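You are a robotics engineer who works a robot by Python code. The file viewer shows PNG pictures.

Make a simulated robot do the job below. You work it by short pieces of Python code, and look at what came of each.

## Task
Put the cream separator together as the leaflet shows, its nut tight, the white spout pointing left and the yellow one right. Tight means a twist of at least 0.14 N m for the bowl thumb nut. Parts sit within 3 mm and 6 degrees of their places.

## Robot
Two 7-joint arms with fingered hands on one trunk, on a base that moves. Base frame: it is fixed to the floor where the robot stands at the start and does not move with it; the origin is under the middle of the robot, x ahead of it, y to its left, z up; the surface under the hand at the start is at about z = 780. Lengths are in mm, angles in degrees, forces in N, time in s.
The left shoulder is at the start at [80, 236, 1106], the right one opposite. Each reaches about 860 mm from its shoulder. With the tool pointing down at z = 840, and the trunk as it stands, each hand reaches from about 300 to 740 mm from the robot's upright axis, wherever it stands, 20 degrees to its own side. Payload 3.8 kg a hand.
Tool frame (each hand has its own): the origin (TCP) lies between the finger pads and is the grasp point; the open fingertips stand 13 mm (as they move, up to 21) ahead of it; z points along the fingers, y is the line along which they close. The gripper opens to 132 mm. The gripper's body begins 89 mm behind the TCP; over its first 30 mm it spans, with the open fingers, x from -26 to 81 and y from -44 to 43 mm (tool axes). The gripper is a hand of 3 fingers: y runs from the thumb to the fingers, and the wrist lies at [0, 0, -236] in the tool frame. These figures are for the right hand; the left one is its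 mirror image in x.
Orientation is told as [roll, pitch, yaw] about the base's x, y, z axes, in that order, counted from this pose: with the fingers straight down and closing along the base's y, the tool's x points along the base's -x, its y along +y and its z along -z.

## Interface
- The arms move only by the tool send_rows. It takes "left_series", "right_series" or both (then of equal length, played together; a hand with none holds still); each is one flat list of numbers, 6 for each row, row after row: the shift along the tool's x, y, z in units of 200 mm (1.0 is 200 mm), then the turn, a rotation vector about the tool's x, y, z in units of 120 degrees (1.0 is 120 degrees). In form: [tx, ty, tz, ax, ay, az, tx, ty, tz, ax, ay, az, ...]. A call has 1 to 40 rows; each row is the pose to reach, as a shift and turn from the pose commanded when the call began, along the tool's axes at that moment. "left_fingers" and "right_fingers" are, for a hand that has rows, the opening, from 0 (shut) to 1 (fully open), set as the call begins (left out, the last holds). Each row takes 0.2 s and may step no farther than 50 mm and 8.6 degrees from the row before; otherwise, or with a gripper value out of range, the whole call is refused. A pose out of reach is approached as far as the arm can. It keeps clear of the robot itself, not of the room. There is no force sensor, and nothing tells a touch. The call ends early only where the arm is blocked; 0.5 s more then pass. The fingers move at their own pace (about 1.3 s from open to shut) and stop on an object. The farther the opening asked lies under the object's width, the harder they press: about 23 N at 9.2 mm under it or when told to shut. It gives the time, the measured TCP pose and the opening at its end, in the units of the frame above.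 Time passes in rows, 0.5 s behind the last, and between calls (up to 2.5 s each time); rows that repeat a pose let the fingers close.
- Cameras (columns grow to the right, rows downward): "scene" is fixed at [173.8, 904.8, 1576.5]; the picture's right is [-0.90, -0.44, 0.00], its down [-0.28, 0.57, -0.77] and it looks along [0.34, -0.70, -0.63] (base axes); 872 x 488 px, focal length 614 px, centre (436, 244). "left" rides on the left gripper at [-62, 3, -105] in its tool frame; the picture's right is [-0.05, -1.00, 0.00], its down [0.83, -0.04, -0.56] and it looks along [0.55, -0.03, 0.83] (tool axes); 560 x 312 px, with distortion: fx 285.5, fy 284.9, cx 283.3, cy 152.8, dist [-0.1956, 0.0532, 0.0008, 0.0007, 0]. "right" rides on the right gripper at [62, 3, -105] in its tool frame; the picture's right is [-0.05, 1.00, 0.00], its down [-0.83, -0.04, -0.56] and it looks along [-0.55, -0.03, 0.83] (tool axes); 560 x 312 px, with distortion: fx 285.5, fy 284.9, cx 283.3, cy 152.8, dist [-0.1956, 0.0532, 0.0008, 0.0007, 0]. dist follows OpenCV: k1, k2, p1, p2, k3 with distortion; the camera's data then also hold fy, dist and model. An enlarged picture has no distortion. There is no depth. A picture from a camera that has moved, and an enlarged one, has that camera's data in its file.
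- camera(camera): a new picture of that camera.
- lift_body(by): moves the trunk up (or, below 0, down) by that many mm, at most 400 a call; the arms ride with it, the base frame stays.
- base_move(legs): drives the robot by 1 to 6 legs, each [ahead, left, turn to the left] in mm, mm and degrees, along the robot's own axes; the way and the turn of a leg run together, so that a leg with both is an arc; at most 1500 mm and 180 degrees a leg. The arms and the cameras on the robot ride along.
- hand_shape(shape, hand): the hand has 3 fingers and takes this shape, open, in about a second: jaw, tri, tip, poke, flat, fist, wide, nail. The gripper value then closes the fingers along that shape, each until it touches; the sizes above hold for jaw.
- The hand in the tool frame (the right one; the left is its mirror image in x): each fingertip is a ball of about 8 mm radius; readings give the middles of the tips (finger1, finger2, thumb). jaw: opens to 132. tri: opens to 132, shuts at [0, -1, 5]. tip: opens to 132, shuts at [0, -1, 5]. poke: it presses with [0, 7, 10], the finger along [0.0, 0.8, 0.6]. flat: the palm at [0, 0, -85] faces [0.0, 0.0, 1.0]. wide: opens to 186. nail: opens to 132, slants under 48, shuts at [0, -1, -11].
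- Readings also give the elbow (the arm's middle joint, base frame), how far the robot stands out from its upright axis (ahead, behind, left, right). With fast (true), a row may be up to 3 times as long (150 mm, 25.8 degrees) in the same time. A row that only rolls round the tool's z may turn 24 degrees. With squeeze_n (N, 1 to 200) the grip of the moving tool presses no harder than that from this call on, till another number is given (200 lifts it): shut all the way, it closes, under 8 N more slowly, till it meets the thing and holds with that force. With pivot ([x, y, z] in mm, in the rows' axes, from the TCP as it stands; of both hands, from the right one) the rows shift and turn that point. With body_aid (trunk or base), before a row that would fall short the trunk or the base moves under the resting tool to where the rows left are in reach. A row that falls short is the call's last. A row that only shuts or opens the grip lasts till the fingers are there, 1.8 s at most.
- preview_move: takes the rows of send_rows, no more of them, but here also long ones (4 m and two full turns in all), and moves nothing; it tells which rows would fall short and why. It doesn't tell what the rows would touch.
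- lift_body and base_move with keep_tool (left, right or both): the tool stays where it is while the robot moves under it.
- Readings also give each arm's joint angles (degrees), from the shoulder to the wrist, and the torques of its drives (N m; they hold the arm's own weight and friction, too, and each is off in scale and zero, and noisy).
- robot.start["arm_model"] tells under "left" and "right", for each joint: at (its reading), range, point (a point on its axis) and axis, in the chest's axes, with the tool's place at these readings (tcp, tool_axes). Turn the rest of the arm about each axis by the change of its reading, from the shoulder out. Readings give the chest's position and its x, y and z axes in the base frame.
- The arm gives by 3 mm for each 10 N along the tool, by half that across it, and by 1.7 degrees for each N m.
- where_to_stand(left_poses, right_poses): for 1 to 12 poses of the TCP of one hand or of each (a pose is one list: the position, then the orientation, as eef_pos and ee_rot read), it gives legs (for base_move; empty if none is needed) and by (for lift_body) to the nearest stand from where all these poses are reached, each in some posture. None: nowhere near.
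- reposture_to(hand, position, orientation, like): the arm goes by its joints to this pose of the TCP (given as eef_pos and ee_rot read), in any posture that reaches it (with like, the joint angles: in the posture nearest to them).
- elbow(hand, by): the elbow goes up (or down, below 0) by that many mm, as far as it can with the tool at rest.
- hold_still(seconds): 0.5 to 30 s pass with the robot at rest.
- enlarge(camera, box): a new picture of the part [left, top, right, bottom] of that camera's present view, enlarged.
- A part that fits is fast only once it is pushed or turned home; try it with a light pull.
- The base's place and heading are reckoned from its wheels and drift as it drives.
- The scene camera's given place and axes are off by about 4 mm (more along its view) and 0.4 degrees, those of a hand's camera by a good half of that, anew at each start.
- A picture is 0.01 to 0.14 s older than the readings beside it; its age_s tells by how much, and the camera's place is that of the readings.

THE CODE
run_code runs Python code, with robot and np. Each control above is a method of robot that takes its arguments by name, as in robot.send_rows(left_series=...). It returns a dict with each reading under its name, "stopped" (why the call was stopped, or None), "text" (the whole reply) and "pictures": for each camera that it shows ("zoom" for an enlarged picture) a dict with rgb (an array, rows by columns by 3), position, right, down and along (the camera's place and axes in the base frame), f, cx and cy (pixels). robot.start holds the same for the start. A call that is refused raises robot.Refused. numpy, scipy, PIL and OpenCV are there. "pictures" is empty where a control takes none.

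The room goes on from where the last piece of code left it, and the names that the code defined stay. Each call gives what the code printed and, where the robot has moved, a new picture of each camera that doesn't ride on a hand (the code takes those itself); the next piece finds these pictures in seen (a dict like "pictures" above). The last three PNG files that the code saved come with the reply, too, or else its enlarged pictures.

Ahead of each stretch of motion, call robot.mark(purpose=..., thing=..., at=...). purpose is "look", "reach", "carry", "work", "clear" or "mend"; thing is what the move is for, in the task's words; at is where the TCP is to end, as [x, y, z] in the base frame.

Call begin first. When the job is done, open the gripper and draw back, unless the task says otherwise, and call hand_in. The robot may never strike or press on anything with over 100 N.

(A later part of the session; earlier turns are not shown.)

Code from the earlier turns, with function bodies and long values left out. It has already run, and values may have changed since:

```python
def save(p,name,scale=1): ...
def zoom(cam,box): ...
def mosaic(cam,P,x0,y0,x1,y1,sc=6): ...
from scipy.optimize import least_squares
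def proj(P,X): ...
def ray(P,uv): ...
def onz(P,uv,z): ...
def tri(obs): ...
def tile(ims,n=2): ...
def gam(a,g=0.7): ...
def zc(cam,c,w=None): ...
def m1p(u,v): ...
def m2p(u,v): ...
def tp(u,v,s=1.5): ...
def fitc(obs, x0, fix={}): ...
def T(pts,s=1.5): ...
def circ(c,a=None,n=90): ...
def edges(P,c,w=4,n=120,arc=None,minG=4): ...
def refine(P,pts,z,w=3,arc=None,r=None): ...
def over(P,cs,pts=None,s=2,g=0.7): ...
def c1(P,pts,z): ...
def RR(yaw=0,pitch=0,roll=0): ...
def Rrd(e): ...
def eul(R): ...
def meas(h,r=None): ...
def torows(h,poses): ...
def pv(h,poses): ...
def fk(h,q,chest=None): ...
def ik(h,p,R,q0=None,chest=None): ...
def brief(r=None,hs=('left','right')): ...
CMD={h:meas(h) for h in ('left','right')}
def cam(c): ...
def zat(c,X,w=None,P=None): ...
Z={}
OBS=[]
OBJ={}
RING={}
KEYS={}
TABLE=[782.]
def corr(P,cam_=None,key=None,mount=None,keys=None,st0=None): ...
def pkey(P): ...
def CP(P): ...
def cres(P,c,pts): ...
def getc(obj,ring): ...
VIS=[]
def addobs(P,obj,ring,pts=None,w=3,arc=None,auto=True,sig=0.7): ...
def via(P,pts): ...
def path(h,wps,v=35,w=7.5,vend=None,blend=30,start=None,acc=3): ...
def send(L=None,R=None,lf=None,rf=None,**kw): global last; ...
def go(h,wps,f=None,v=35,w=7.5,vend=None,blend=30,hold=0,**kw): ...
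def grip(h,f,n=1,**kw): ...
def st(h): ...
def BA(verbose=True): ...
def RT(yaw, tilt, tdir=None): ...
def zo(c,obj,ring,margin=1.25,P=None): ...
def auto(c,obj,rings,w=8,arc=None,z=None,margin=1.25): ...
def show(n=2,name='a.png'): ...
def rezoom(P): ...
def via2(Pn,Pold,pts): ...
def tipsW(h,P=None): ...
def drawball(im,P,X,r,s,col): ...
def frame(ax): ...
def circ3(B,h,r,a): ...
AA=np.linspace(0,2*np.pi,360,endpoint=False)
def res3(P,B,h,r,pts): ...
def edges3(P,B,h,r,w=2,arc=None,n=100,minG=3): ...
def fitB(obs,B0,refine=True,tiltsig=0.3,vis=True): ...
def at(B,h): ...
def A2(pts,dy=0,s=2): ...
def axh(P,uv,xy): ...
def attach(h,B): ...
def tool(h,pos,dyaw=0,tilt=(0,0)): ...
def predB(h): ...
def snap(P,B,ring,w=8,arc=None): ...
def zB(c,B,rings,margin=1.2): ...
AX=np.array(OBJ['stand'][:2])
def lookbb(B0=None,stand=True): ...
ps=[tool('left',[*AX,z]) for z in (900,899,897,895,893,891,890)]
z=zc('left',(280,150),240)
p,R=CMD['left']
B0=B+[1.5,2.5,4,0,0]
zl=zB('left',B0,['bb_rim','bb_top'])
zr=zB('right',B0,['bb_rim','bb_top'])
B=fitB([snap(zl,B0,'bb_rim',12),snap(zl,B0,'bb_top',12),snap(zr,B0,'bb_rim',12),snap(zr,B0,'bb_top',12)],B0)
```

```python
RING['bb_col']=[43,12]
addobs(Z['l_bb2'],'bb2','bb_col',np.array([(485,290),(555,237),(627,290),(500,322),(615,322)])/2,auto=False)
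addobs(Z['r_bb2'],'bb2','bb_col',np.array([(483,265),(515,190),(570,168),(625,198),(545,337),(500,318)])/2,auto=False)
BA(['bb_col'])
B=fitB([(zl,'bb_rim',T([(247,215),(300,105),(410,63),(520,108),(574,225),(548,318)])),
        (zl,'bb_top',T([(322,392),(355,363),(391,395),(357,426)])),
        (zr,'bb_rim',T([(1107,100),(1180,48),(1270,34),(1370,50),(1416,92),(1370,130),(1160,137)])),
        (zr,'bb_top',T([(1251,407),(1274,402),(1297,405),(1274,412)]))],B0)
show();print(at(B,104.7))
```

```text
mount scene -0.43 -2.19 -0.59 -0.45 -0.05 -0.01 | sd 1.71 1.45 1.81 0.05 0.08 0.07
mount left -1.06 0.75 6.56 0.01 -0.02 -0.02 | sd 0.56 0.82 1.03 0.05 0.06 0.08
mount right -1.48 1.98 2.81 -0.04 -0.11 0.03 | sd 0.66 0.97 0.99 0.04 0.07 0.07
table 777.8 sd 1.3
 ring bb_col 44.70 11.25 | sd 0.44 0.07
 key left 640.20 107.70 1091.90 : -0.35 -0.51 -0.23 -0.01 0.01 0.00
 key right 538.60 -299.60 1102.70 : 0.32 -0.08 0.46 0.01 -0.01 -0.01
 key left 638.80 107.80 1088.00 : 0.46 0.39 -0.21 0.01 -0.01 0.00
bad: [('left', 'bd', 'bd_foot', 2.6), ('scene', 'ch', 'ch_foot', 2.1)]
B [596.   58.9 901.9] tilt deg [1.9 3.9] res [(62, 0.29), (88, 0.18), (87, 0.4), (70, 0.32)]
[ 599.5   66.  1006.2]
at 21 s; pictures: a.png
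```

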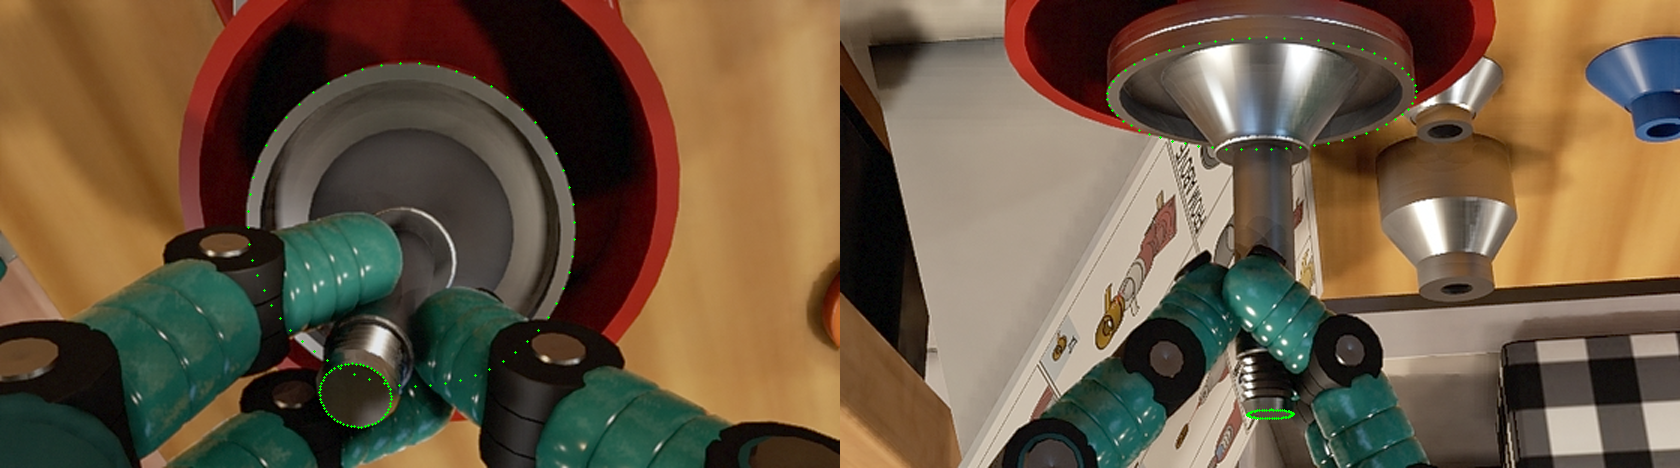

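```python
def tie(cams=('left','right'),obj='stand',ring='red_o',arcs={'right':(170,370)},w=8):
    for c in cams: auto(c,obj,ring,arc=arcs.get(c),w=w)
    VIS.clear();BA(False);print(obj,np.array(OBJ[obj][:2]),[KEYS[OBS[-i]['key']][:3] for i in range(len(cams),0,-1) if OBS[-i]['key']])
tie()
zl1=zB('left',B,['bb_rim']);zl2=zB('left',B,['bb_top'],3);zr1=zB('right',B,['bb_rim']);zr2=zB('right',B,['bb_top'])
save(tile([gam(z) for z in (zl1,zl2,zr1,zr2)]),'a.png',1.5)
```

```text
stand red_o [598.9  60.2 918.1  60.1] 0.08 20
stand red_o [599.2  59.3 918.1  59.9] 0.07 20
stand [599.7  60.5] [array([ 0.6,  0.1, -0.1]), array([0.2, 0. , 0.4])]
at 21 s; pictures: a.png
```

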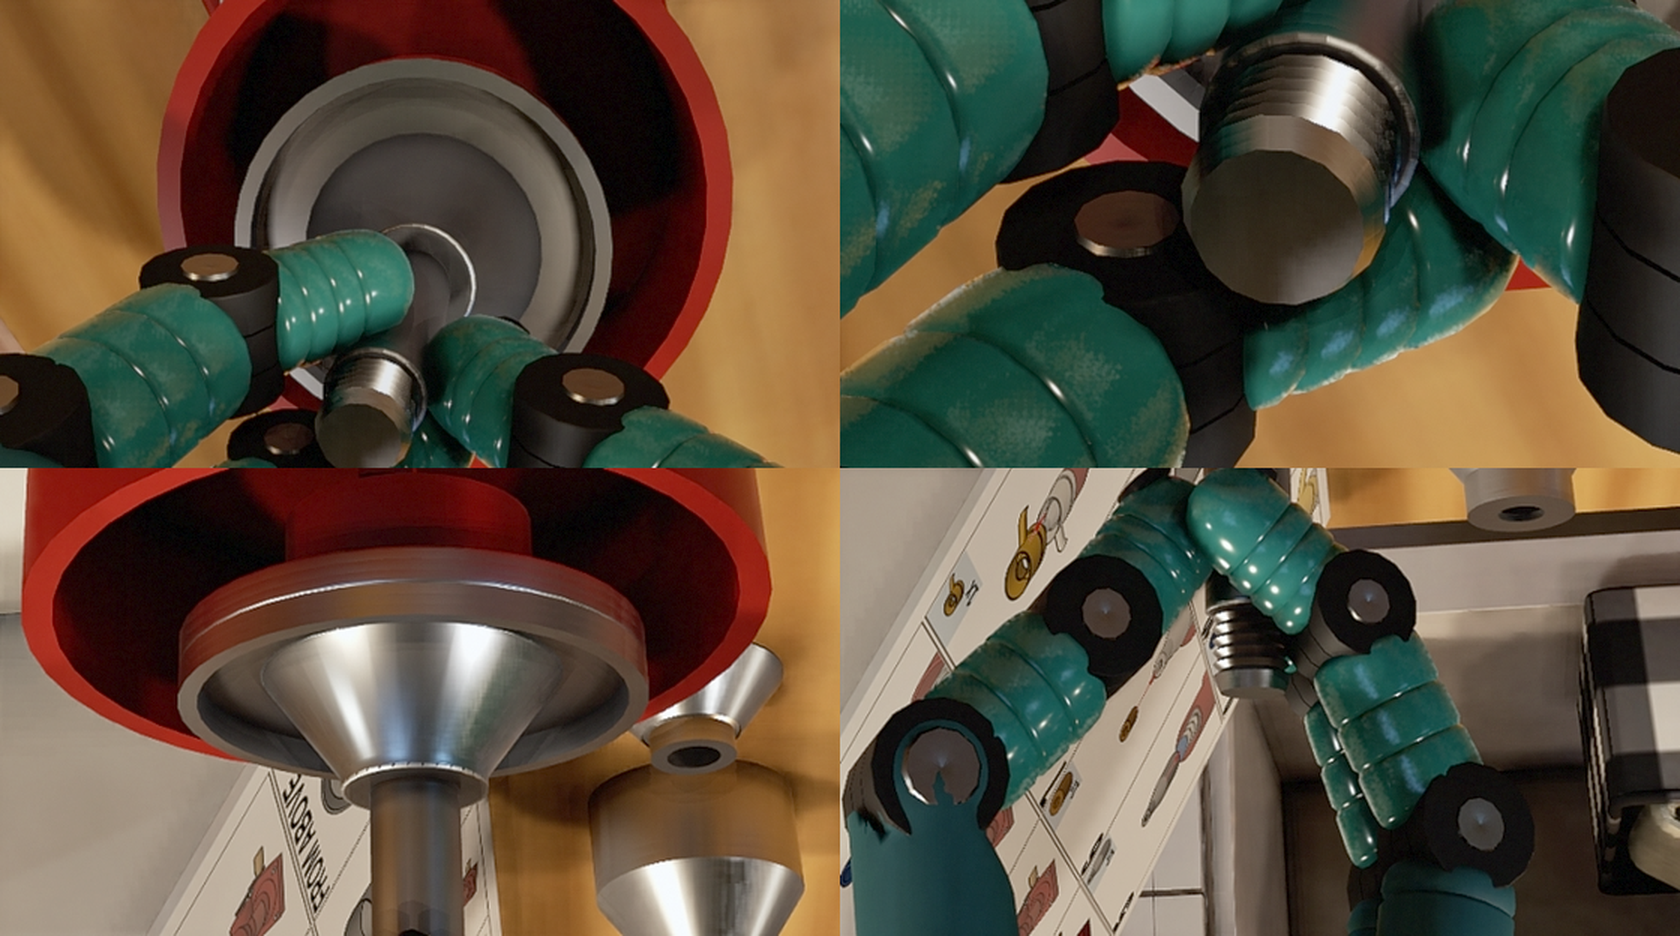

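```python
B=fitB([(zl1,'bb_rim',T([(236,225),(295,108),(420,58),(545,110),(612,240),(585,345)])),
        (zl2,'bb_top',T([(1190,215),(1275,150),(1365,230),(1285,304)])),
        (zr1,'bb_rim',T([(178,705),(260,637),(430,609),(590,640),(650,698),(560,757),(260,762)])),
        (zr2,'bb_top',T([(1226,694),(1254,688),(1283,692),(1254,699)]))],B)
show();print(at(B,104.7))
```

```text
B [596.5  59.1 902.2] tilt deg [2.1 4.1] res [(66, 0.26), (94, 0.28), (86, 0.22), (79, 0.35)]
[ 600.4   66.5 1006.6]
at 21 s; pictures: a.png
```

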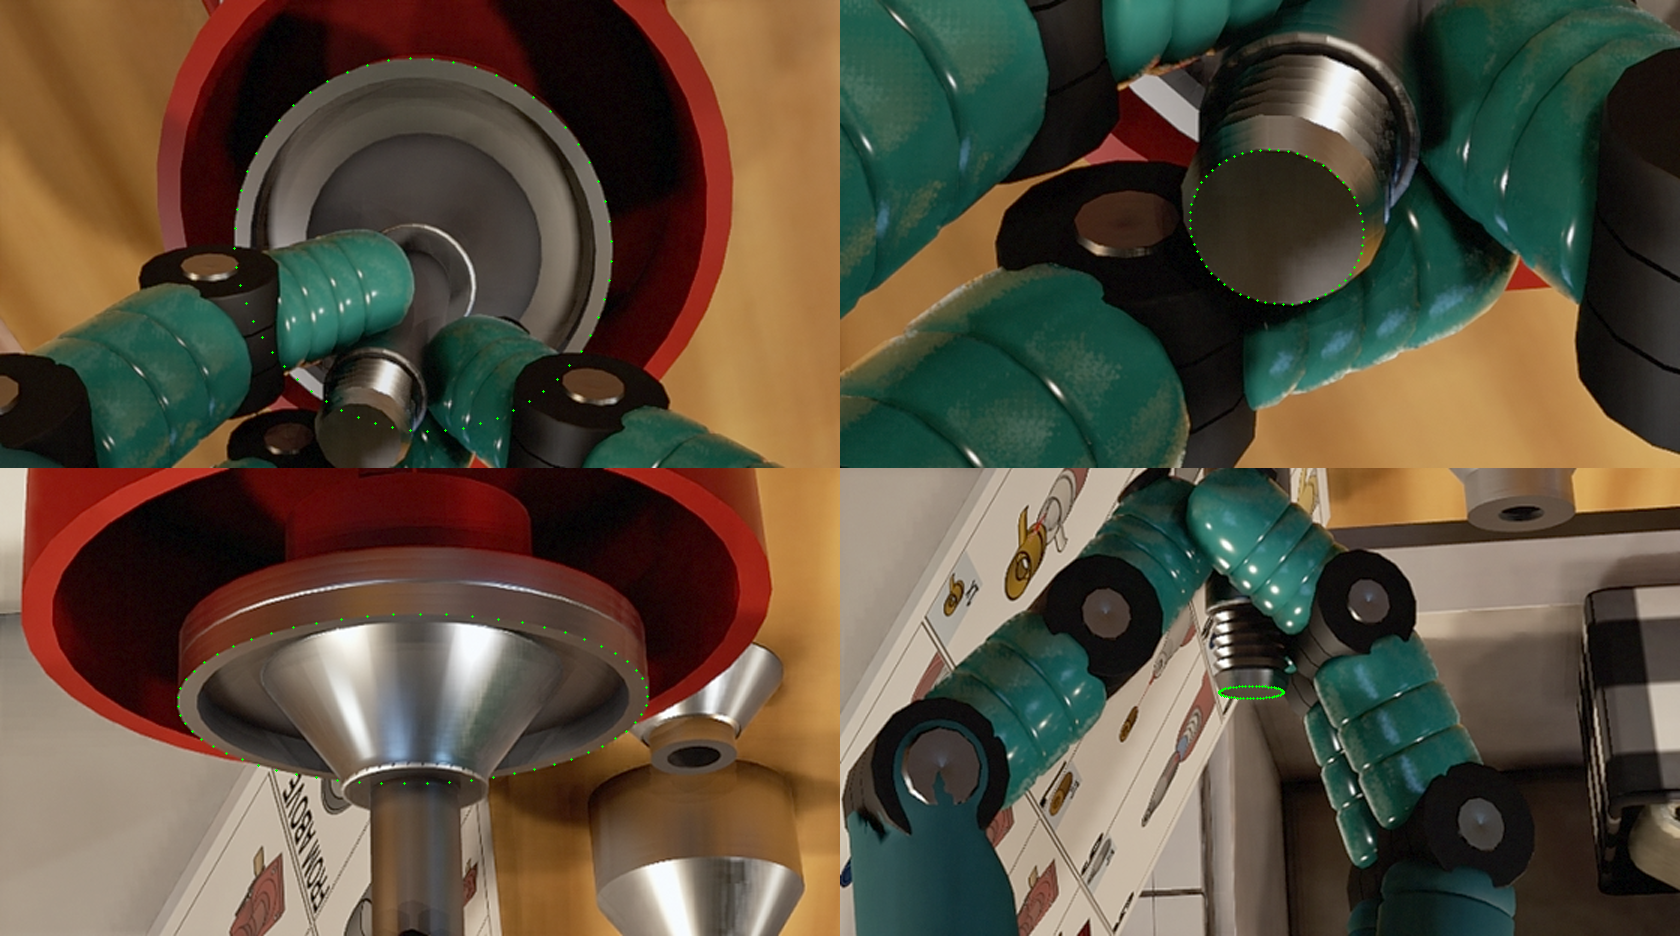

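```python
robot.mark(purpose='carry',thing='bowl base',at=list(map(float,tool('left',[*AX,881])[0])))
attach('left',B)
go('left',[tool('left',[*AX,900])],v=6,w=2.5,blend=3)
def lookbb(B0,w=8,dotie=True):
    if dotie: tie()
    zl1=zB('left',B0,['bb_rim']);zl2=zB('left',B0,['bb_top'],3);zr1=zB('right',B0,['bb_rim']);zr2=zB('right',B0,['bb_top'])
    B=fitB([snap(zl1,B0,'bb_rim',w),snap(zl2,B0,'bb_top',3*w)],B0,vis=False)
    B=fitB([snap(zl1,B,'bb_rim',1),snap(zl2,B,'bb_top',1),snap(zr1,B,'bb_rim',4),snap(zr1,B,'bb_col',3,(170,370))],B)
    VIS.append(over(CP(zr2),[],proj(CP(zr2),circ3(B,*RING['bb_top'],AA[::30])),s=1.5))
    print('pred',B0[:3],'top',at(B,104.7));show();return B
B=lookbb(predB('left'))
```

```text
t 22.2 left [606.2  55.3 987.5] [ 5.6 -5.6 60.1] err [ 0.6 -0.9  1.8] [-0.1 -0.   0.1] w 0.1 tips [[-11.7, 10.7, 5.7], [12.2, 0.7, 2.0], [-0.5, -6.6, 3.3]]
    q [123.3, 43.3, -76.3, 86.1, -76.6, 101.6, 40.6] tq [16.96, 3.29, 8.79, -1.57, 0.04, 0.07, -0.08] chest [134.0, 0.1, 1100.4]
stand red_o [599.   60.6 918.1  60.2] 0.09 20
stand red_o [599.1  59.7 918.1  60. ] 0.07 20
stand [599.6  60.4] [array([ 0.4, -0.2, -0.2]), array([0.3, 0.2, 0.2])]
B [598.4  59.7 900.5] tilt deg [1.  0.4] res [(65, 0.25), (91, 0.27)]
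B [598.3  59.6 900.6] tilt deg [1.1 0.5] res [(66, 0.22), (91, 0.29), (74, 0.9), (82, 1.03)]
pred [599.8  60.6 900. ] top [ 600.3   60.4 1005.3]
at 22 s; pictures: scene, a.png
```

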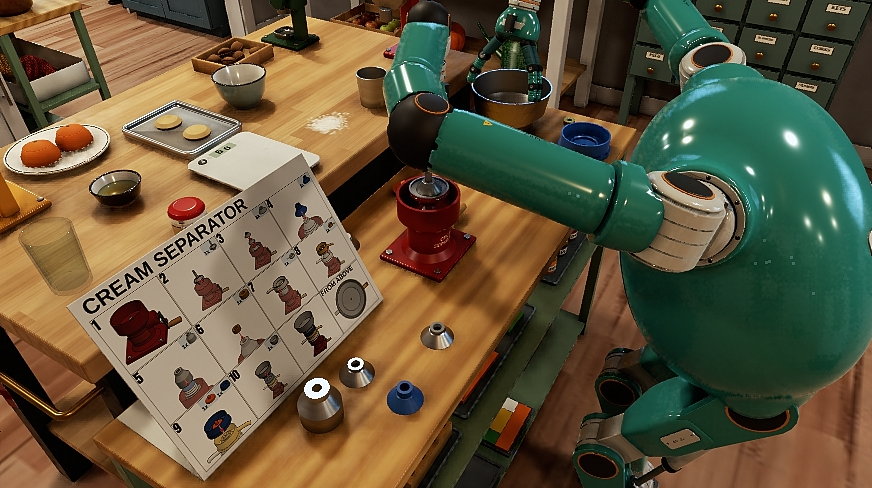

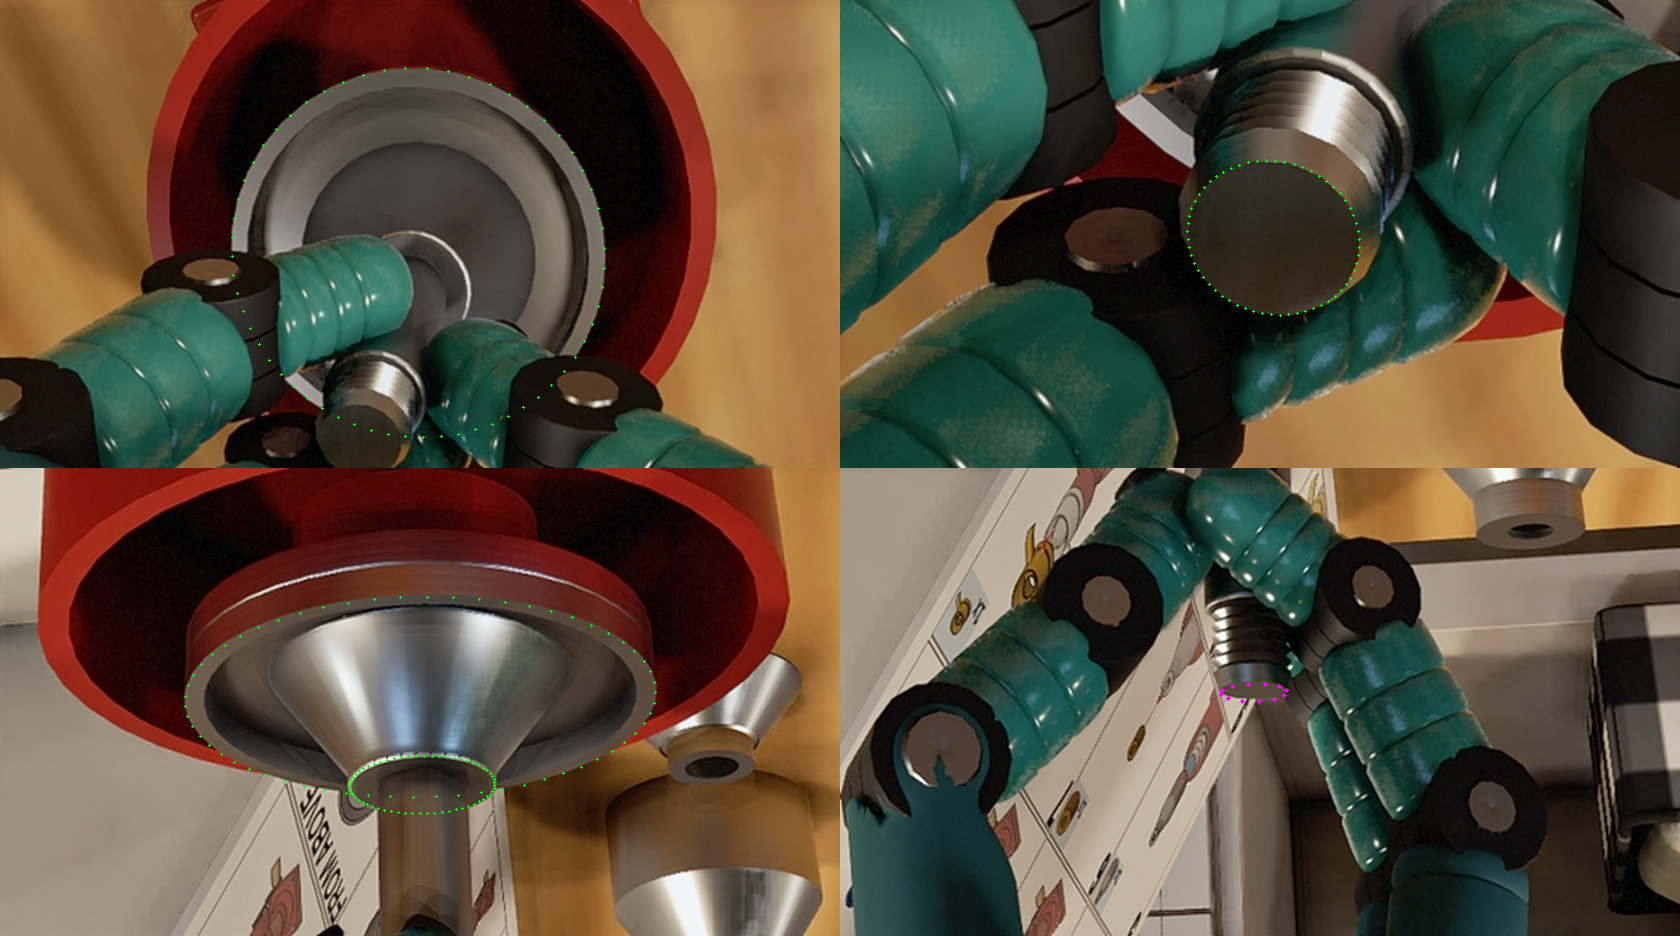

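```python
AX=np.array(OBJ['stand'][:2]);attach('left',B)
send(L=[tool('left',[*AX,z],tilt=(0.4,0.2)) for z in (899.5,897.5,895,893,892)]);st('left')
B=lookbb(predB('left')+[0,0,2,0,0],w=10)
```

```text
t 23.4 left [605.3  57.3 978.9] [ 5.2 -6.1 60.2] err [-0.6  0.6  1.7] [-0.1  0.1  0.2] w 0.2 tips [[-11.7, 10.7, 5.7], [12.2, 0.7, 2.0], [-0.5, -6.6, 3.3]]
    q [122.7, 43.5, -76.7, 87.2, -77.4, 100.9, 41.3] tq [14.81, 2.86, 7.8, -1.64, 0.12, 0.01, -0.15] chest [133.8, 0.1, 1100.5]
stand red_o [598.   60.6 918.1  60.4] 0.06 20
stand red_o [599.3  59.7 918.1  59.9] 0.07 20
stand [599.6  60.4] [array([ 1.2, -0.3, -0.4]), array([ 0.1, -0. ,  0.3])]
B [599.6  60.5 893.9] tilt deg [-0.5  0.1] res [(65, 0.24), (88, 0.27)]
B [599.6  60.4 893.9] tilt deg [-0.5  0.2] res [(65, 0.32), (89, 0.29), (69, 1.14), (81, 0.63)]
pred [599.6  60.4 894. ] top [598.7  60.8 998.6]
at 23 s; pictures: scene, a.png
```

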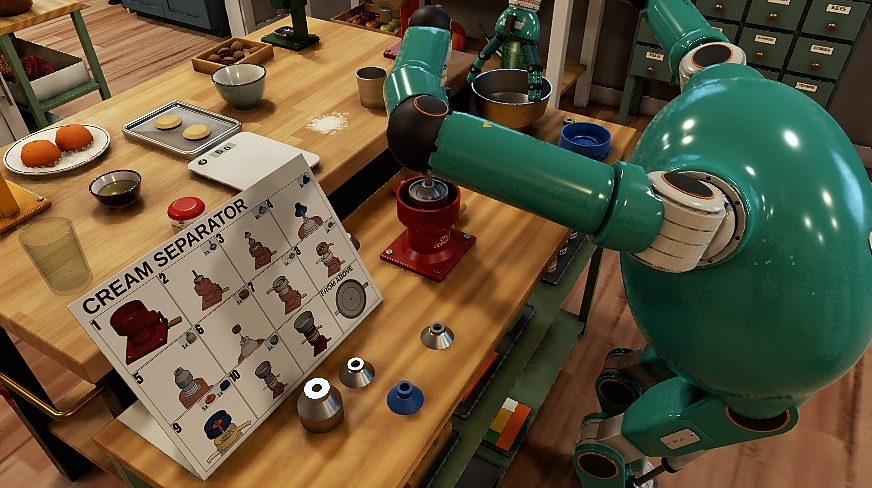

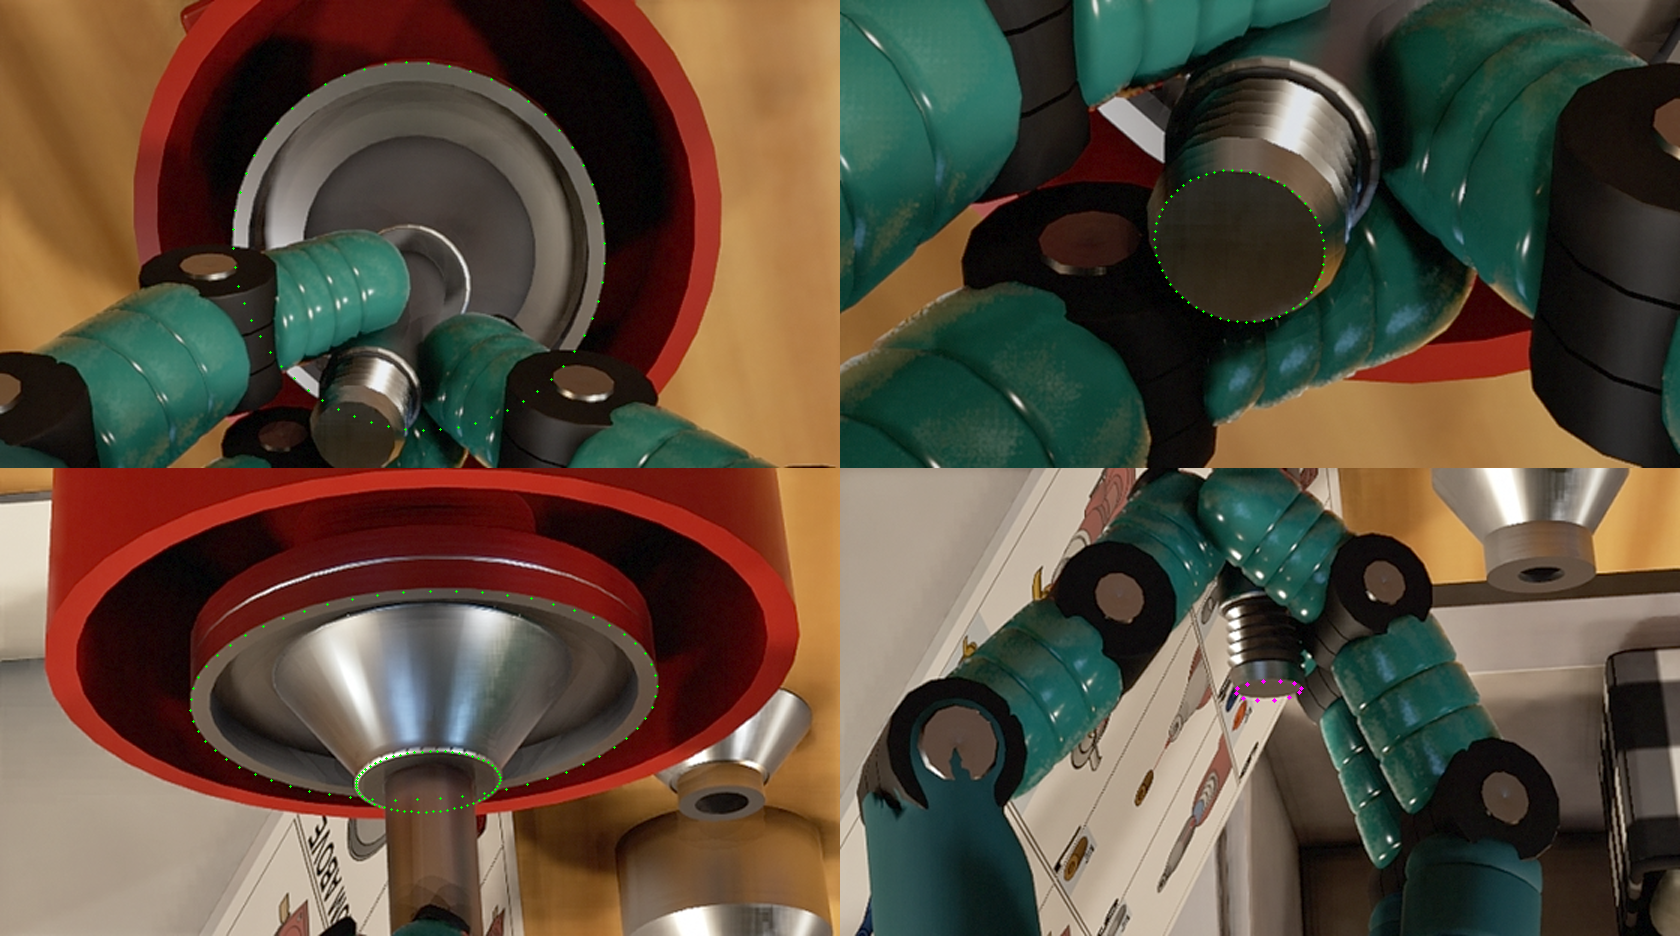

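```python
def phase(P,B,ring,orders=(12,16,20,24,32,48),arc=None):
    h,r=RING[ring] if isinstance(ring,str) else ring;Pc=CP(P);E=edges3(Pc,B,h,r,3,arc,n=400);c=at(B,h)
    X=onz(Pc,E,c[2])-c;a=np.arctan2(X[:,1],X[:,0]);rr=np.hypot(X[:,0],X[:,1]);o={}
    for n in orders:
        M=np.stack([np.ones_like(a),np.cos(a),np.sin(a),np.cos(2*a),np.sin(2*a),np.cos(n*a),np.sin(n*a)],1)
        k=least_squares(lambda k:M@k-rr,np.linalg.lstsq(M,rr,rcond=None)[0],loss='soft_l1',f_scale=0.03).x
        o[n]=(round(float(np.hypot(k[5],k[6])),3),round(float(np.degrees(np.arctan2(k[6],k[5]))/n),1))
    return o
print(phase(zB('left',B,['bb_top'],3),B,'bb_top'));print(phase(zB('left',B,['bb_rim']),B,'bb_rim',orders=(24,28,32,36,40,48)))
Bs=np.r_[AX,TABLE[0],0,0];print('stand',phase(zo('left','stand','red_o'),Bs,'red_o',orders=(24,28,32,36,40,48,64)))
for d in (45,90,-45,-90):
    ps=[tool('left',[*AX,892],dyaw=a) for a in np.linspace(0,d,7)[1:]]
    print(d,pv('left',ps).split('\n')[0],ik('left',*ps[-1])[0])
```

```text
{12: (0.005, -13.4), 16: (0.035, 6.5), 20: (0.003, -7.3), 24: (0.007, 5.9), 32: (0.009, -4.0), 48: (0.002, 1.0)}
{24: (0.009, -2.9), 28: (0.007, 0.8), 32: (0.006, -1.9), 36: (0.004, 4.5), 40: (0.042, -2.4), 48: (0.01, -0.6)}
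stand {24: (0.003, 4.6), 28: (0.004, -3.6), 32: (0.006, -4.2), 36: (0.003, 4.3), 40: (0.062, -4.3), 48: (0.014, -2.6), 64: (0.009, -2.3)}
45 every row is in reach [123.5  44.4 -79.7  83.3 -71.5  99.   81.6]
90 every row is in reach [125.3  49.  -84.   85.5 -65.2  92.  123.3]
-45 every row is in reach [121.5  45.7 -74.7  95.4 -82.9  98.3   1.7]
-90 every row is in reach [118.9  50.1 -71.5 102.3 -85.2  93.9 -40.9]
at 23 s; pictures: scene, 231_zoom.png, 233_zoom.png, 235_zoom.png
```

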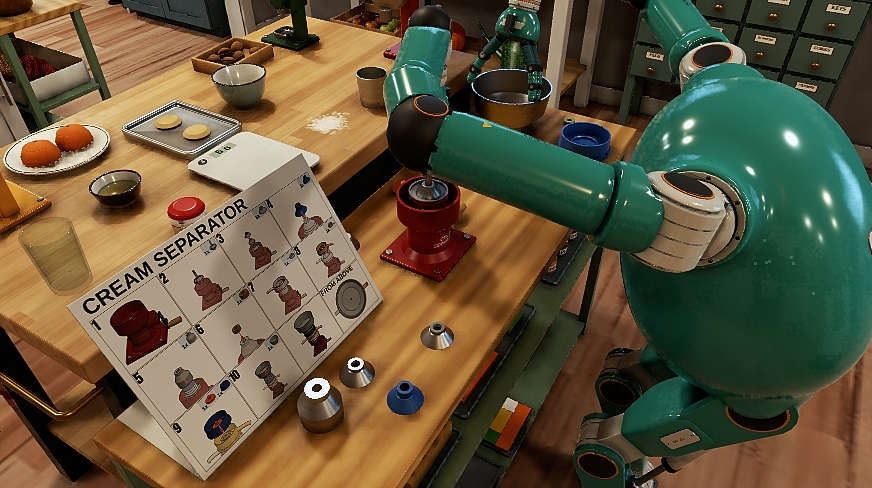

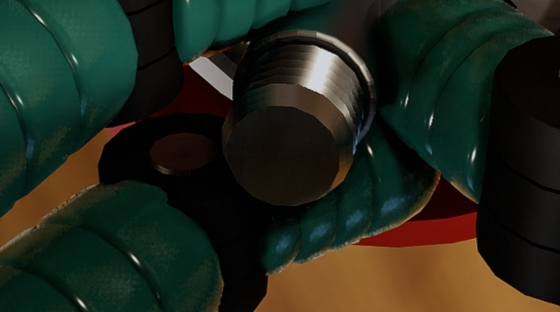

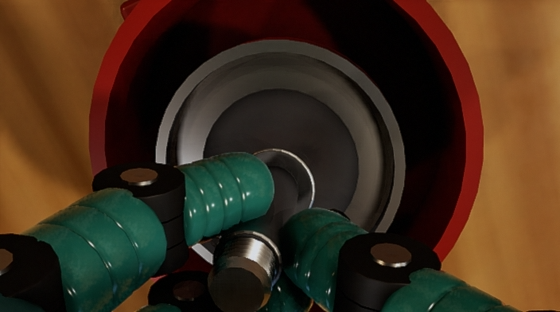

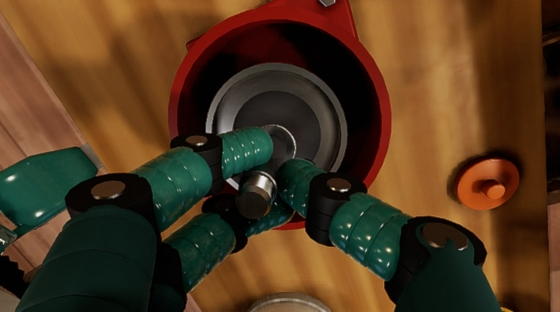

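```python
robot.mark(purpose='work',thing='bowl base',at=list(map(float,tool('left',[*AX,881],dyaw=-11)[0])))
send(L=[tool('left',[*AX,z],dyaw=a,tilt=(0.4,0.2)) for z,a in ((892,-3),(892,-6),(891.5,-9),(891,-11.5),(890,-12),(889.5,-12))]);st('left')
B=lookbb(predB('left')+[0,0,1,0,0],w=10)
print(phase(zB('left',B,['bb_top'],3),B,'bb_top',(16,)),phase(zB('left',B,['bb_rim']),B,'bb_rim',orders=(40,)))
```

```text
t 24.9 left [605.3  56.4 978.2] [ 5.1 -6.  48. ] err [0.3 0.8 3.5] [-0.2  0.1 -0. ] w 0.5 tips [[-11.7, 10.7, 5.7], [12.2, 0.7, 2.0], [0.5, -5.6, 2.8]]
    q [122.2, 43.6, -75.9, 88.9, -79.3, 100.7, 30.5] tq [12.51, 2.68, 6.17, -0.58, 0.2, -0.25, -0.08] chest [133.5, -0.1, 1101.5]
stand red_o [599.6  61.3 918.2  60.1] 0.0 20
stand red_o [599.6  60.3 918.2  60.1] 0.06 20
stand [599.6  60.5] [array([-0. , -0.7, -0. ]), array([0.2, 0. , 0.3])]
B [599.8  60.7 893.7] tilt deg [0.1 0.1] res [(67, 0.19), (91, 0.24)]
B [599.7  60.6 893.9] tilt deg [0.2 0.2] res [(69, 0.28), (94, 0.3), (82, 1.15), (74, 0.76)]
pred [599.6  60.4 890.5] top [600.1  61.  998.6]
{16: (0.034, -5.0)} {40: (0.043, 3.6)}
at 25 s; pictures: scene, a.png
```

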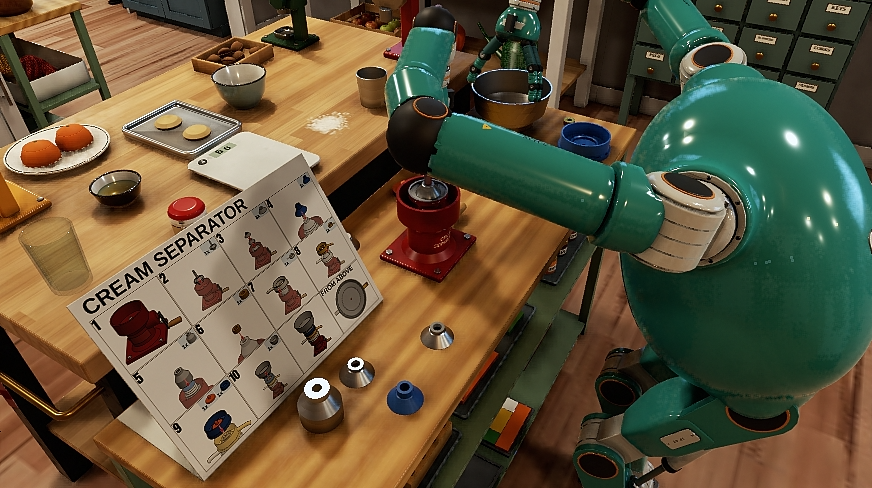

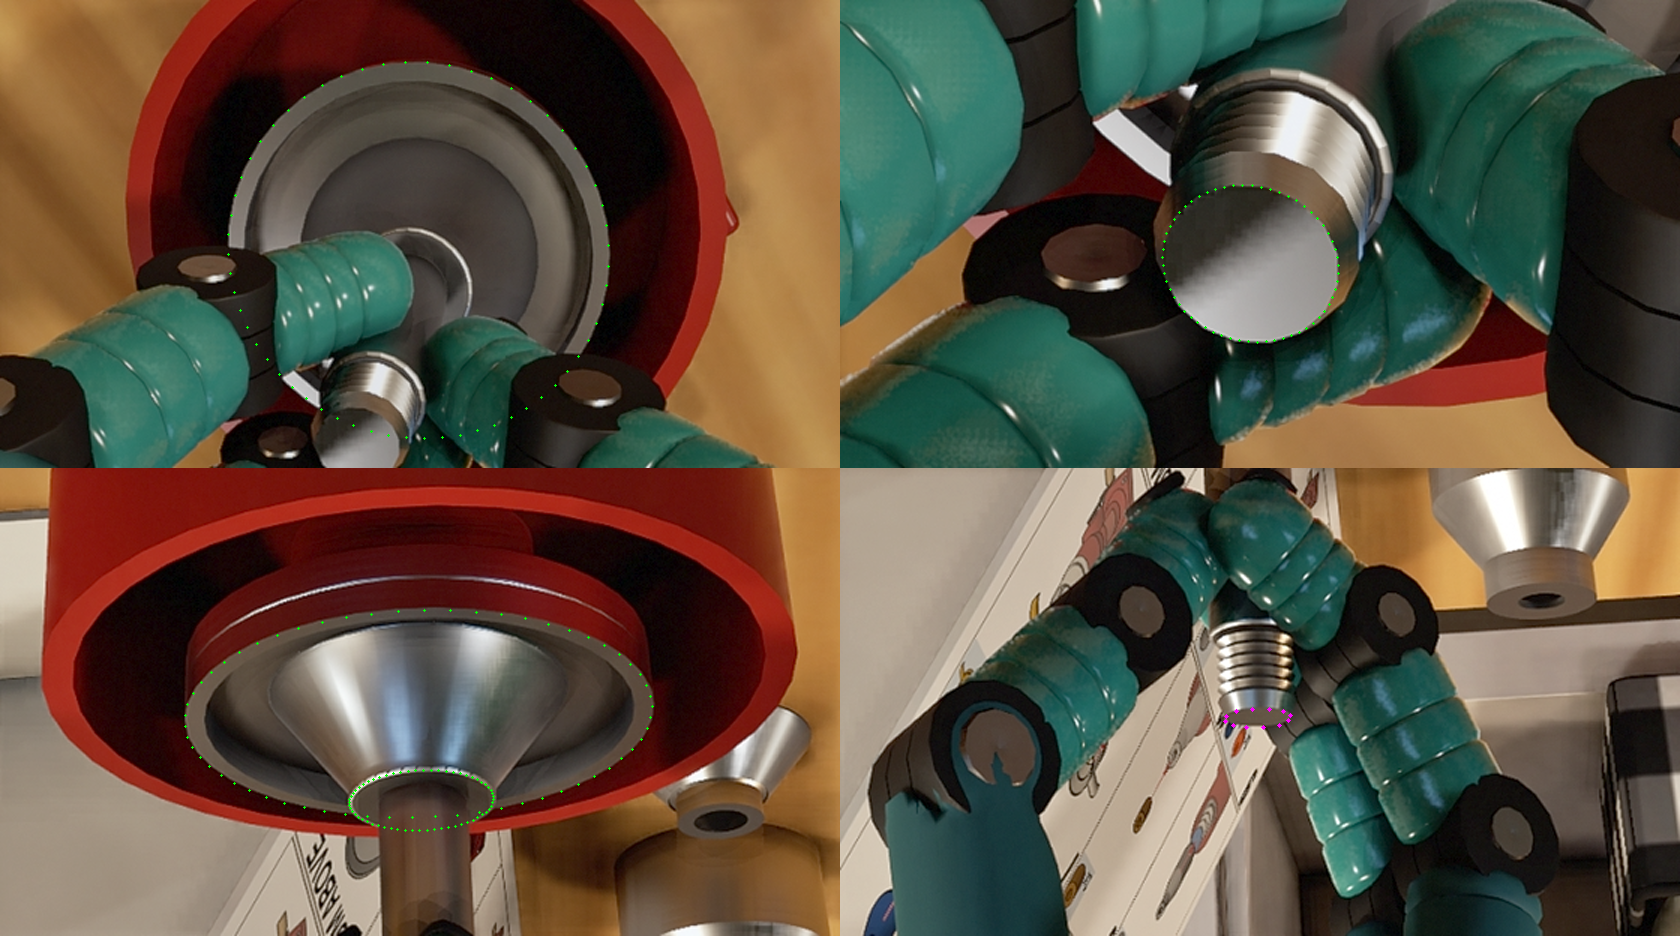

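```python
seq=[(891,-7),(891.5,0),(891.5,8),(891.5,16),(891.5,23),(891.5,29),(891,33),(890,34),(888.5,34),(887,34)]
send(L=[tool('left',[*AX,z],dyaw=a,tilt=(0.2,0.1)) for z,a in seq]);st('left')
B=lookbb(predB('left')+[0,0,1,0,0],w=12)
print(phase(zB('left',B,['bb_top'],3),B,'bb_top',(16,)),phase(zB('left',B,['bb_rim']),B,'bb_rim',orders=(40,)))
```

```text
t 27.2 left [606.1  61.5 971.9] [ 5.2 -6.5 93.9] err [-0.8  1.1 -0.3] [-0.   0.  -0.1] w 0.4 tips [[-11.2, 12.2, 5.8], [12.4, 2.4, 2.3], [0.5, -5.6, 2.8]]
    q [122.0, 43.9, -77.8, 84.2, -74.0, 100.2, 71.7] tq [16.59, 2.76, 8.52, -1.75, 0.06, 0.08, -0.14] chest [134.2, -0.4, 1099.9]
stand red_o [600.3  59.9 918.3  60.3] 0.02 20
stand red_o [599.3  59.8 918.3  60. ] 0.07 20
stand [599.7  60.5] [array([-0.5,  0.3, -0.5]), array([ 0.1, -0.1,  0.3])]
B [599.3  61.1 885.9] tilt deg [-0.4  0.6] res [(66, 0.16), (95, 0.34)]
B [599.3  61.  885.9] tilt deg [-0.4  0.6] res [(68, 0.16), (96, 0.32), (81, 1.06), (84, 0.93)]
pred [599.6  60.4 888. ] top [598.6  62.1 990.6]
{16: (0.038, -4.8)} {40: (0.047, 4.0)}
at 27 s; pictures: scene, a.png
```

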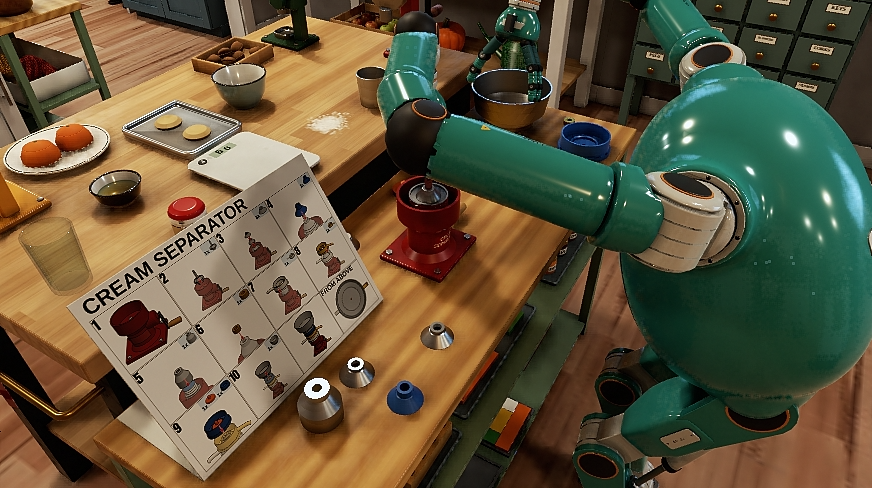

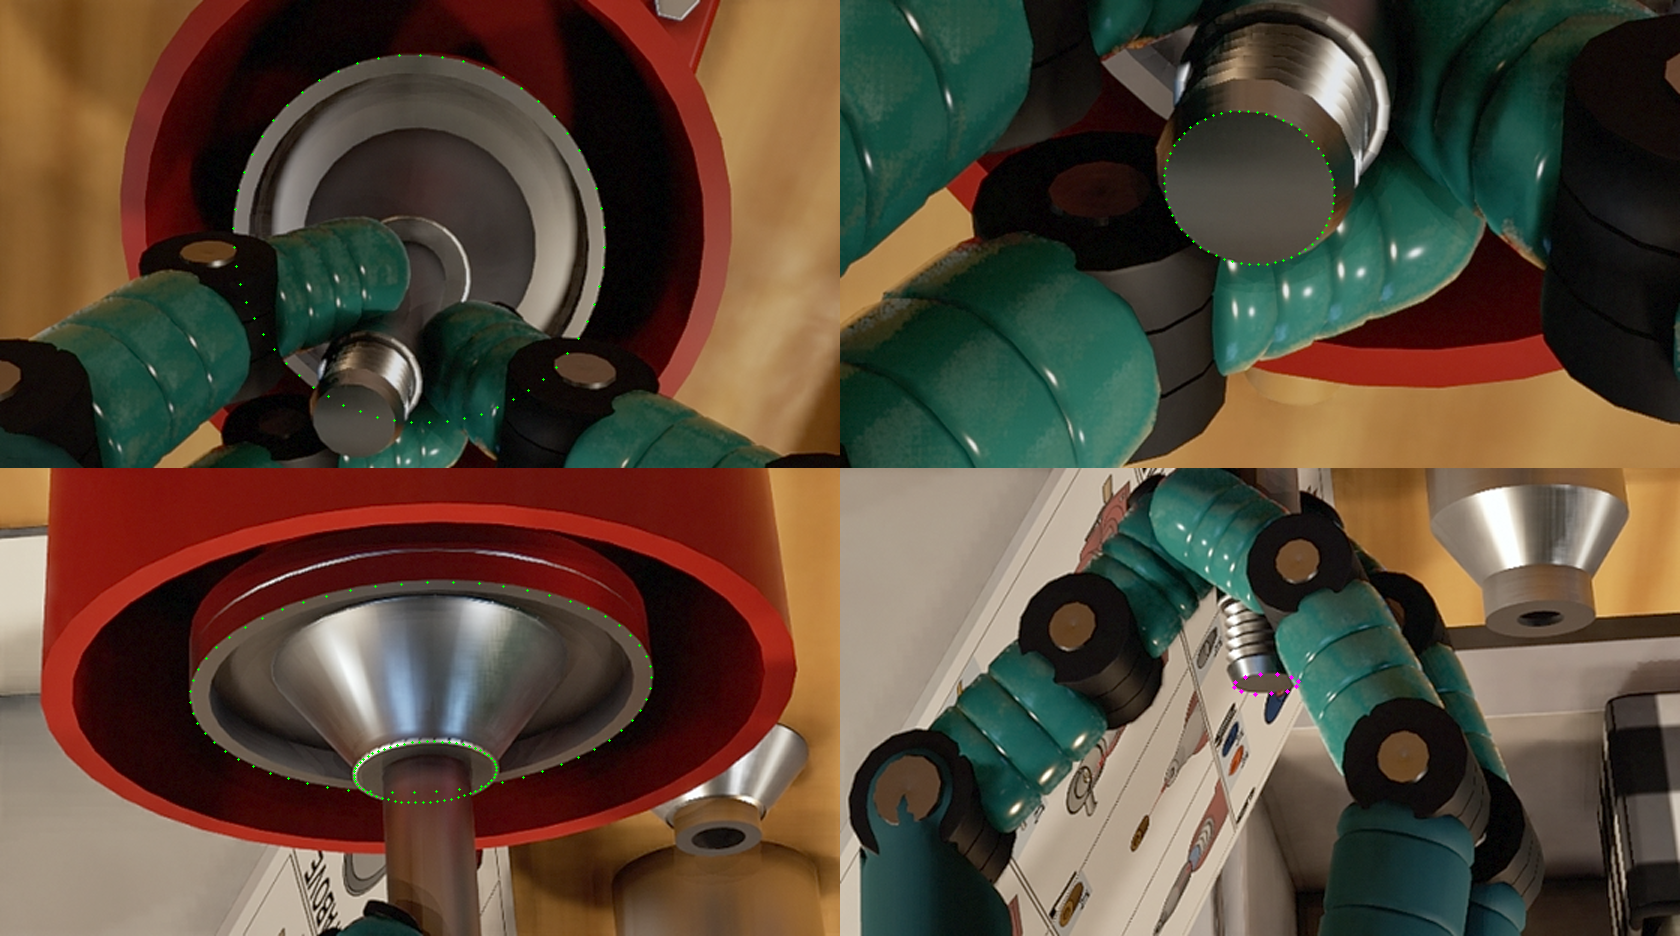

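```python
send(L=[tool('left',[*AX,z],dyaw=34,tilt=(0.3,-0.2)) for z in (885,883,881,879.5,878.5)]);st('left')
B=lookbb(predB('left')+[0,0,2,0,0],w=12)
```

```text
t 28.4 left [607.2  59.9 966.2] [ 5.4 -6.7 93.9] err [ 0.1 -0.1  2.6] [-0.1  0.1 -0.1] w 0.5 tips [[-11.6, 10.6, 5.8], [12.4, 2.4, 2.3], [0.5, -5.6, 2.8]]
    q [121.6, 43.5, -78.1, 84.0, -74.4, 100.0, 71.8] tq [14.77, 2.69, 6.86, -1.17, 0.16, 0.08, -0.15] chest [134.0, -0.4, 1100.0]
stand red_o [600.   60.3 918.2  59.8] 0.09 20
stand red_o [599.4  60.  918.2  60. ] 0.05 20
stand [599.8  60.5] [array([-0.2,  0.3,  0.5]), array([ 0.2, -0. ,  0.2])]
B [599.4  60.9 881.2] tilt deg [-0.  -0.1] res [(65, 0.15), (95, 0.33)]
B [599.4  60.8 881.3] tilt deg [-0. -0.] res [(66, 0.15), (96, 0.42), (86, 0.36), (62, 1.38)]
pred [599.6  60.4 880.5] top [599.4  60.8 986. ]
at 28 s; pictures: scene, a.png
```

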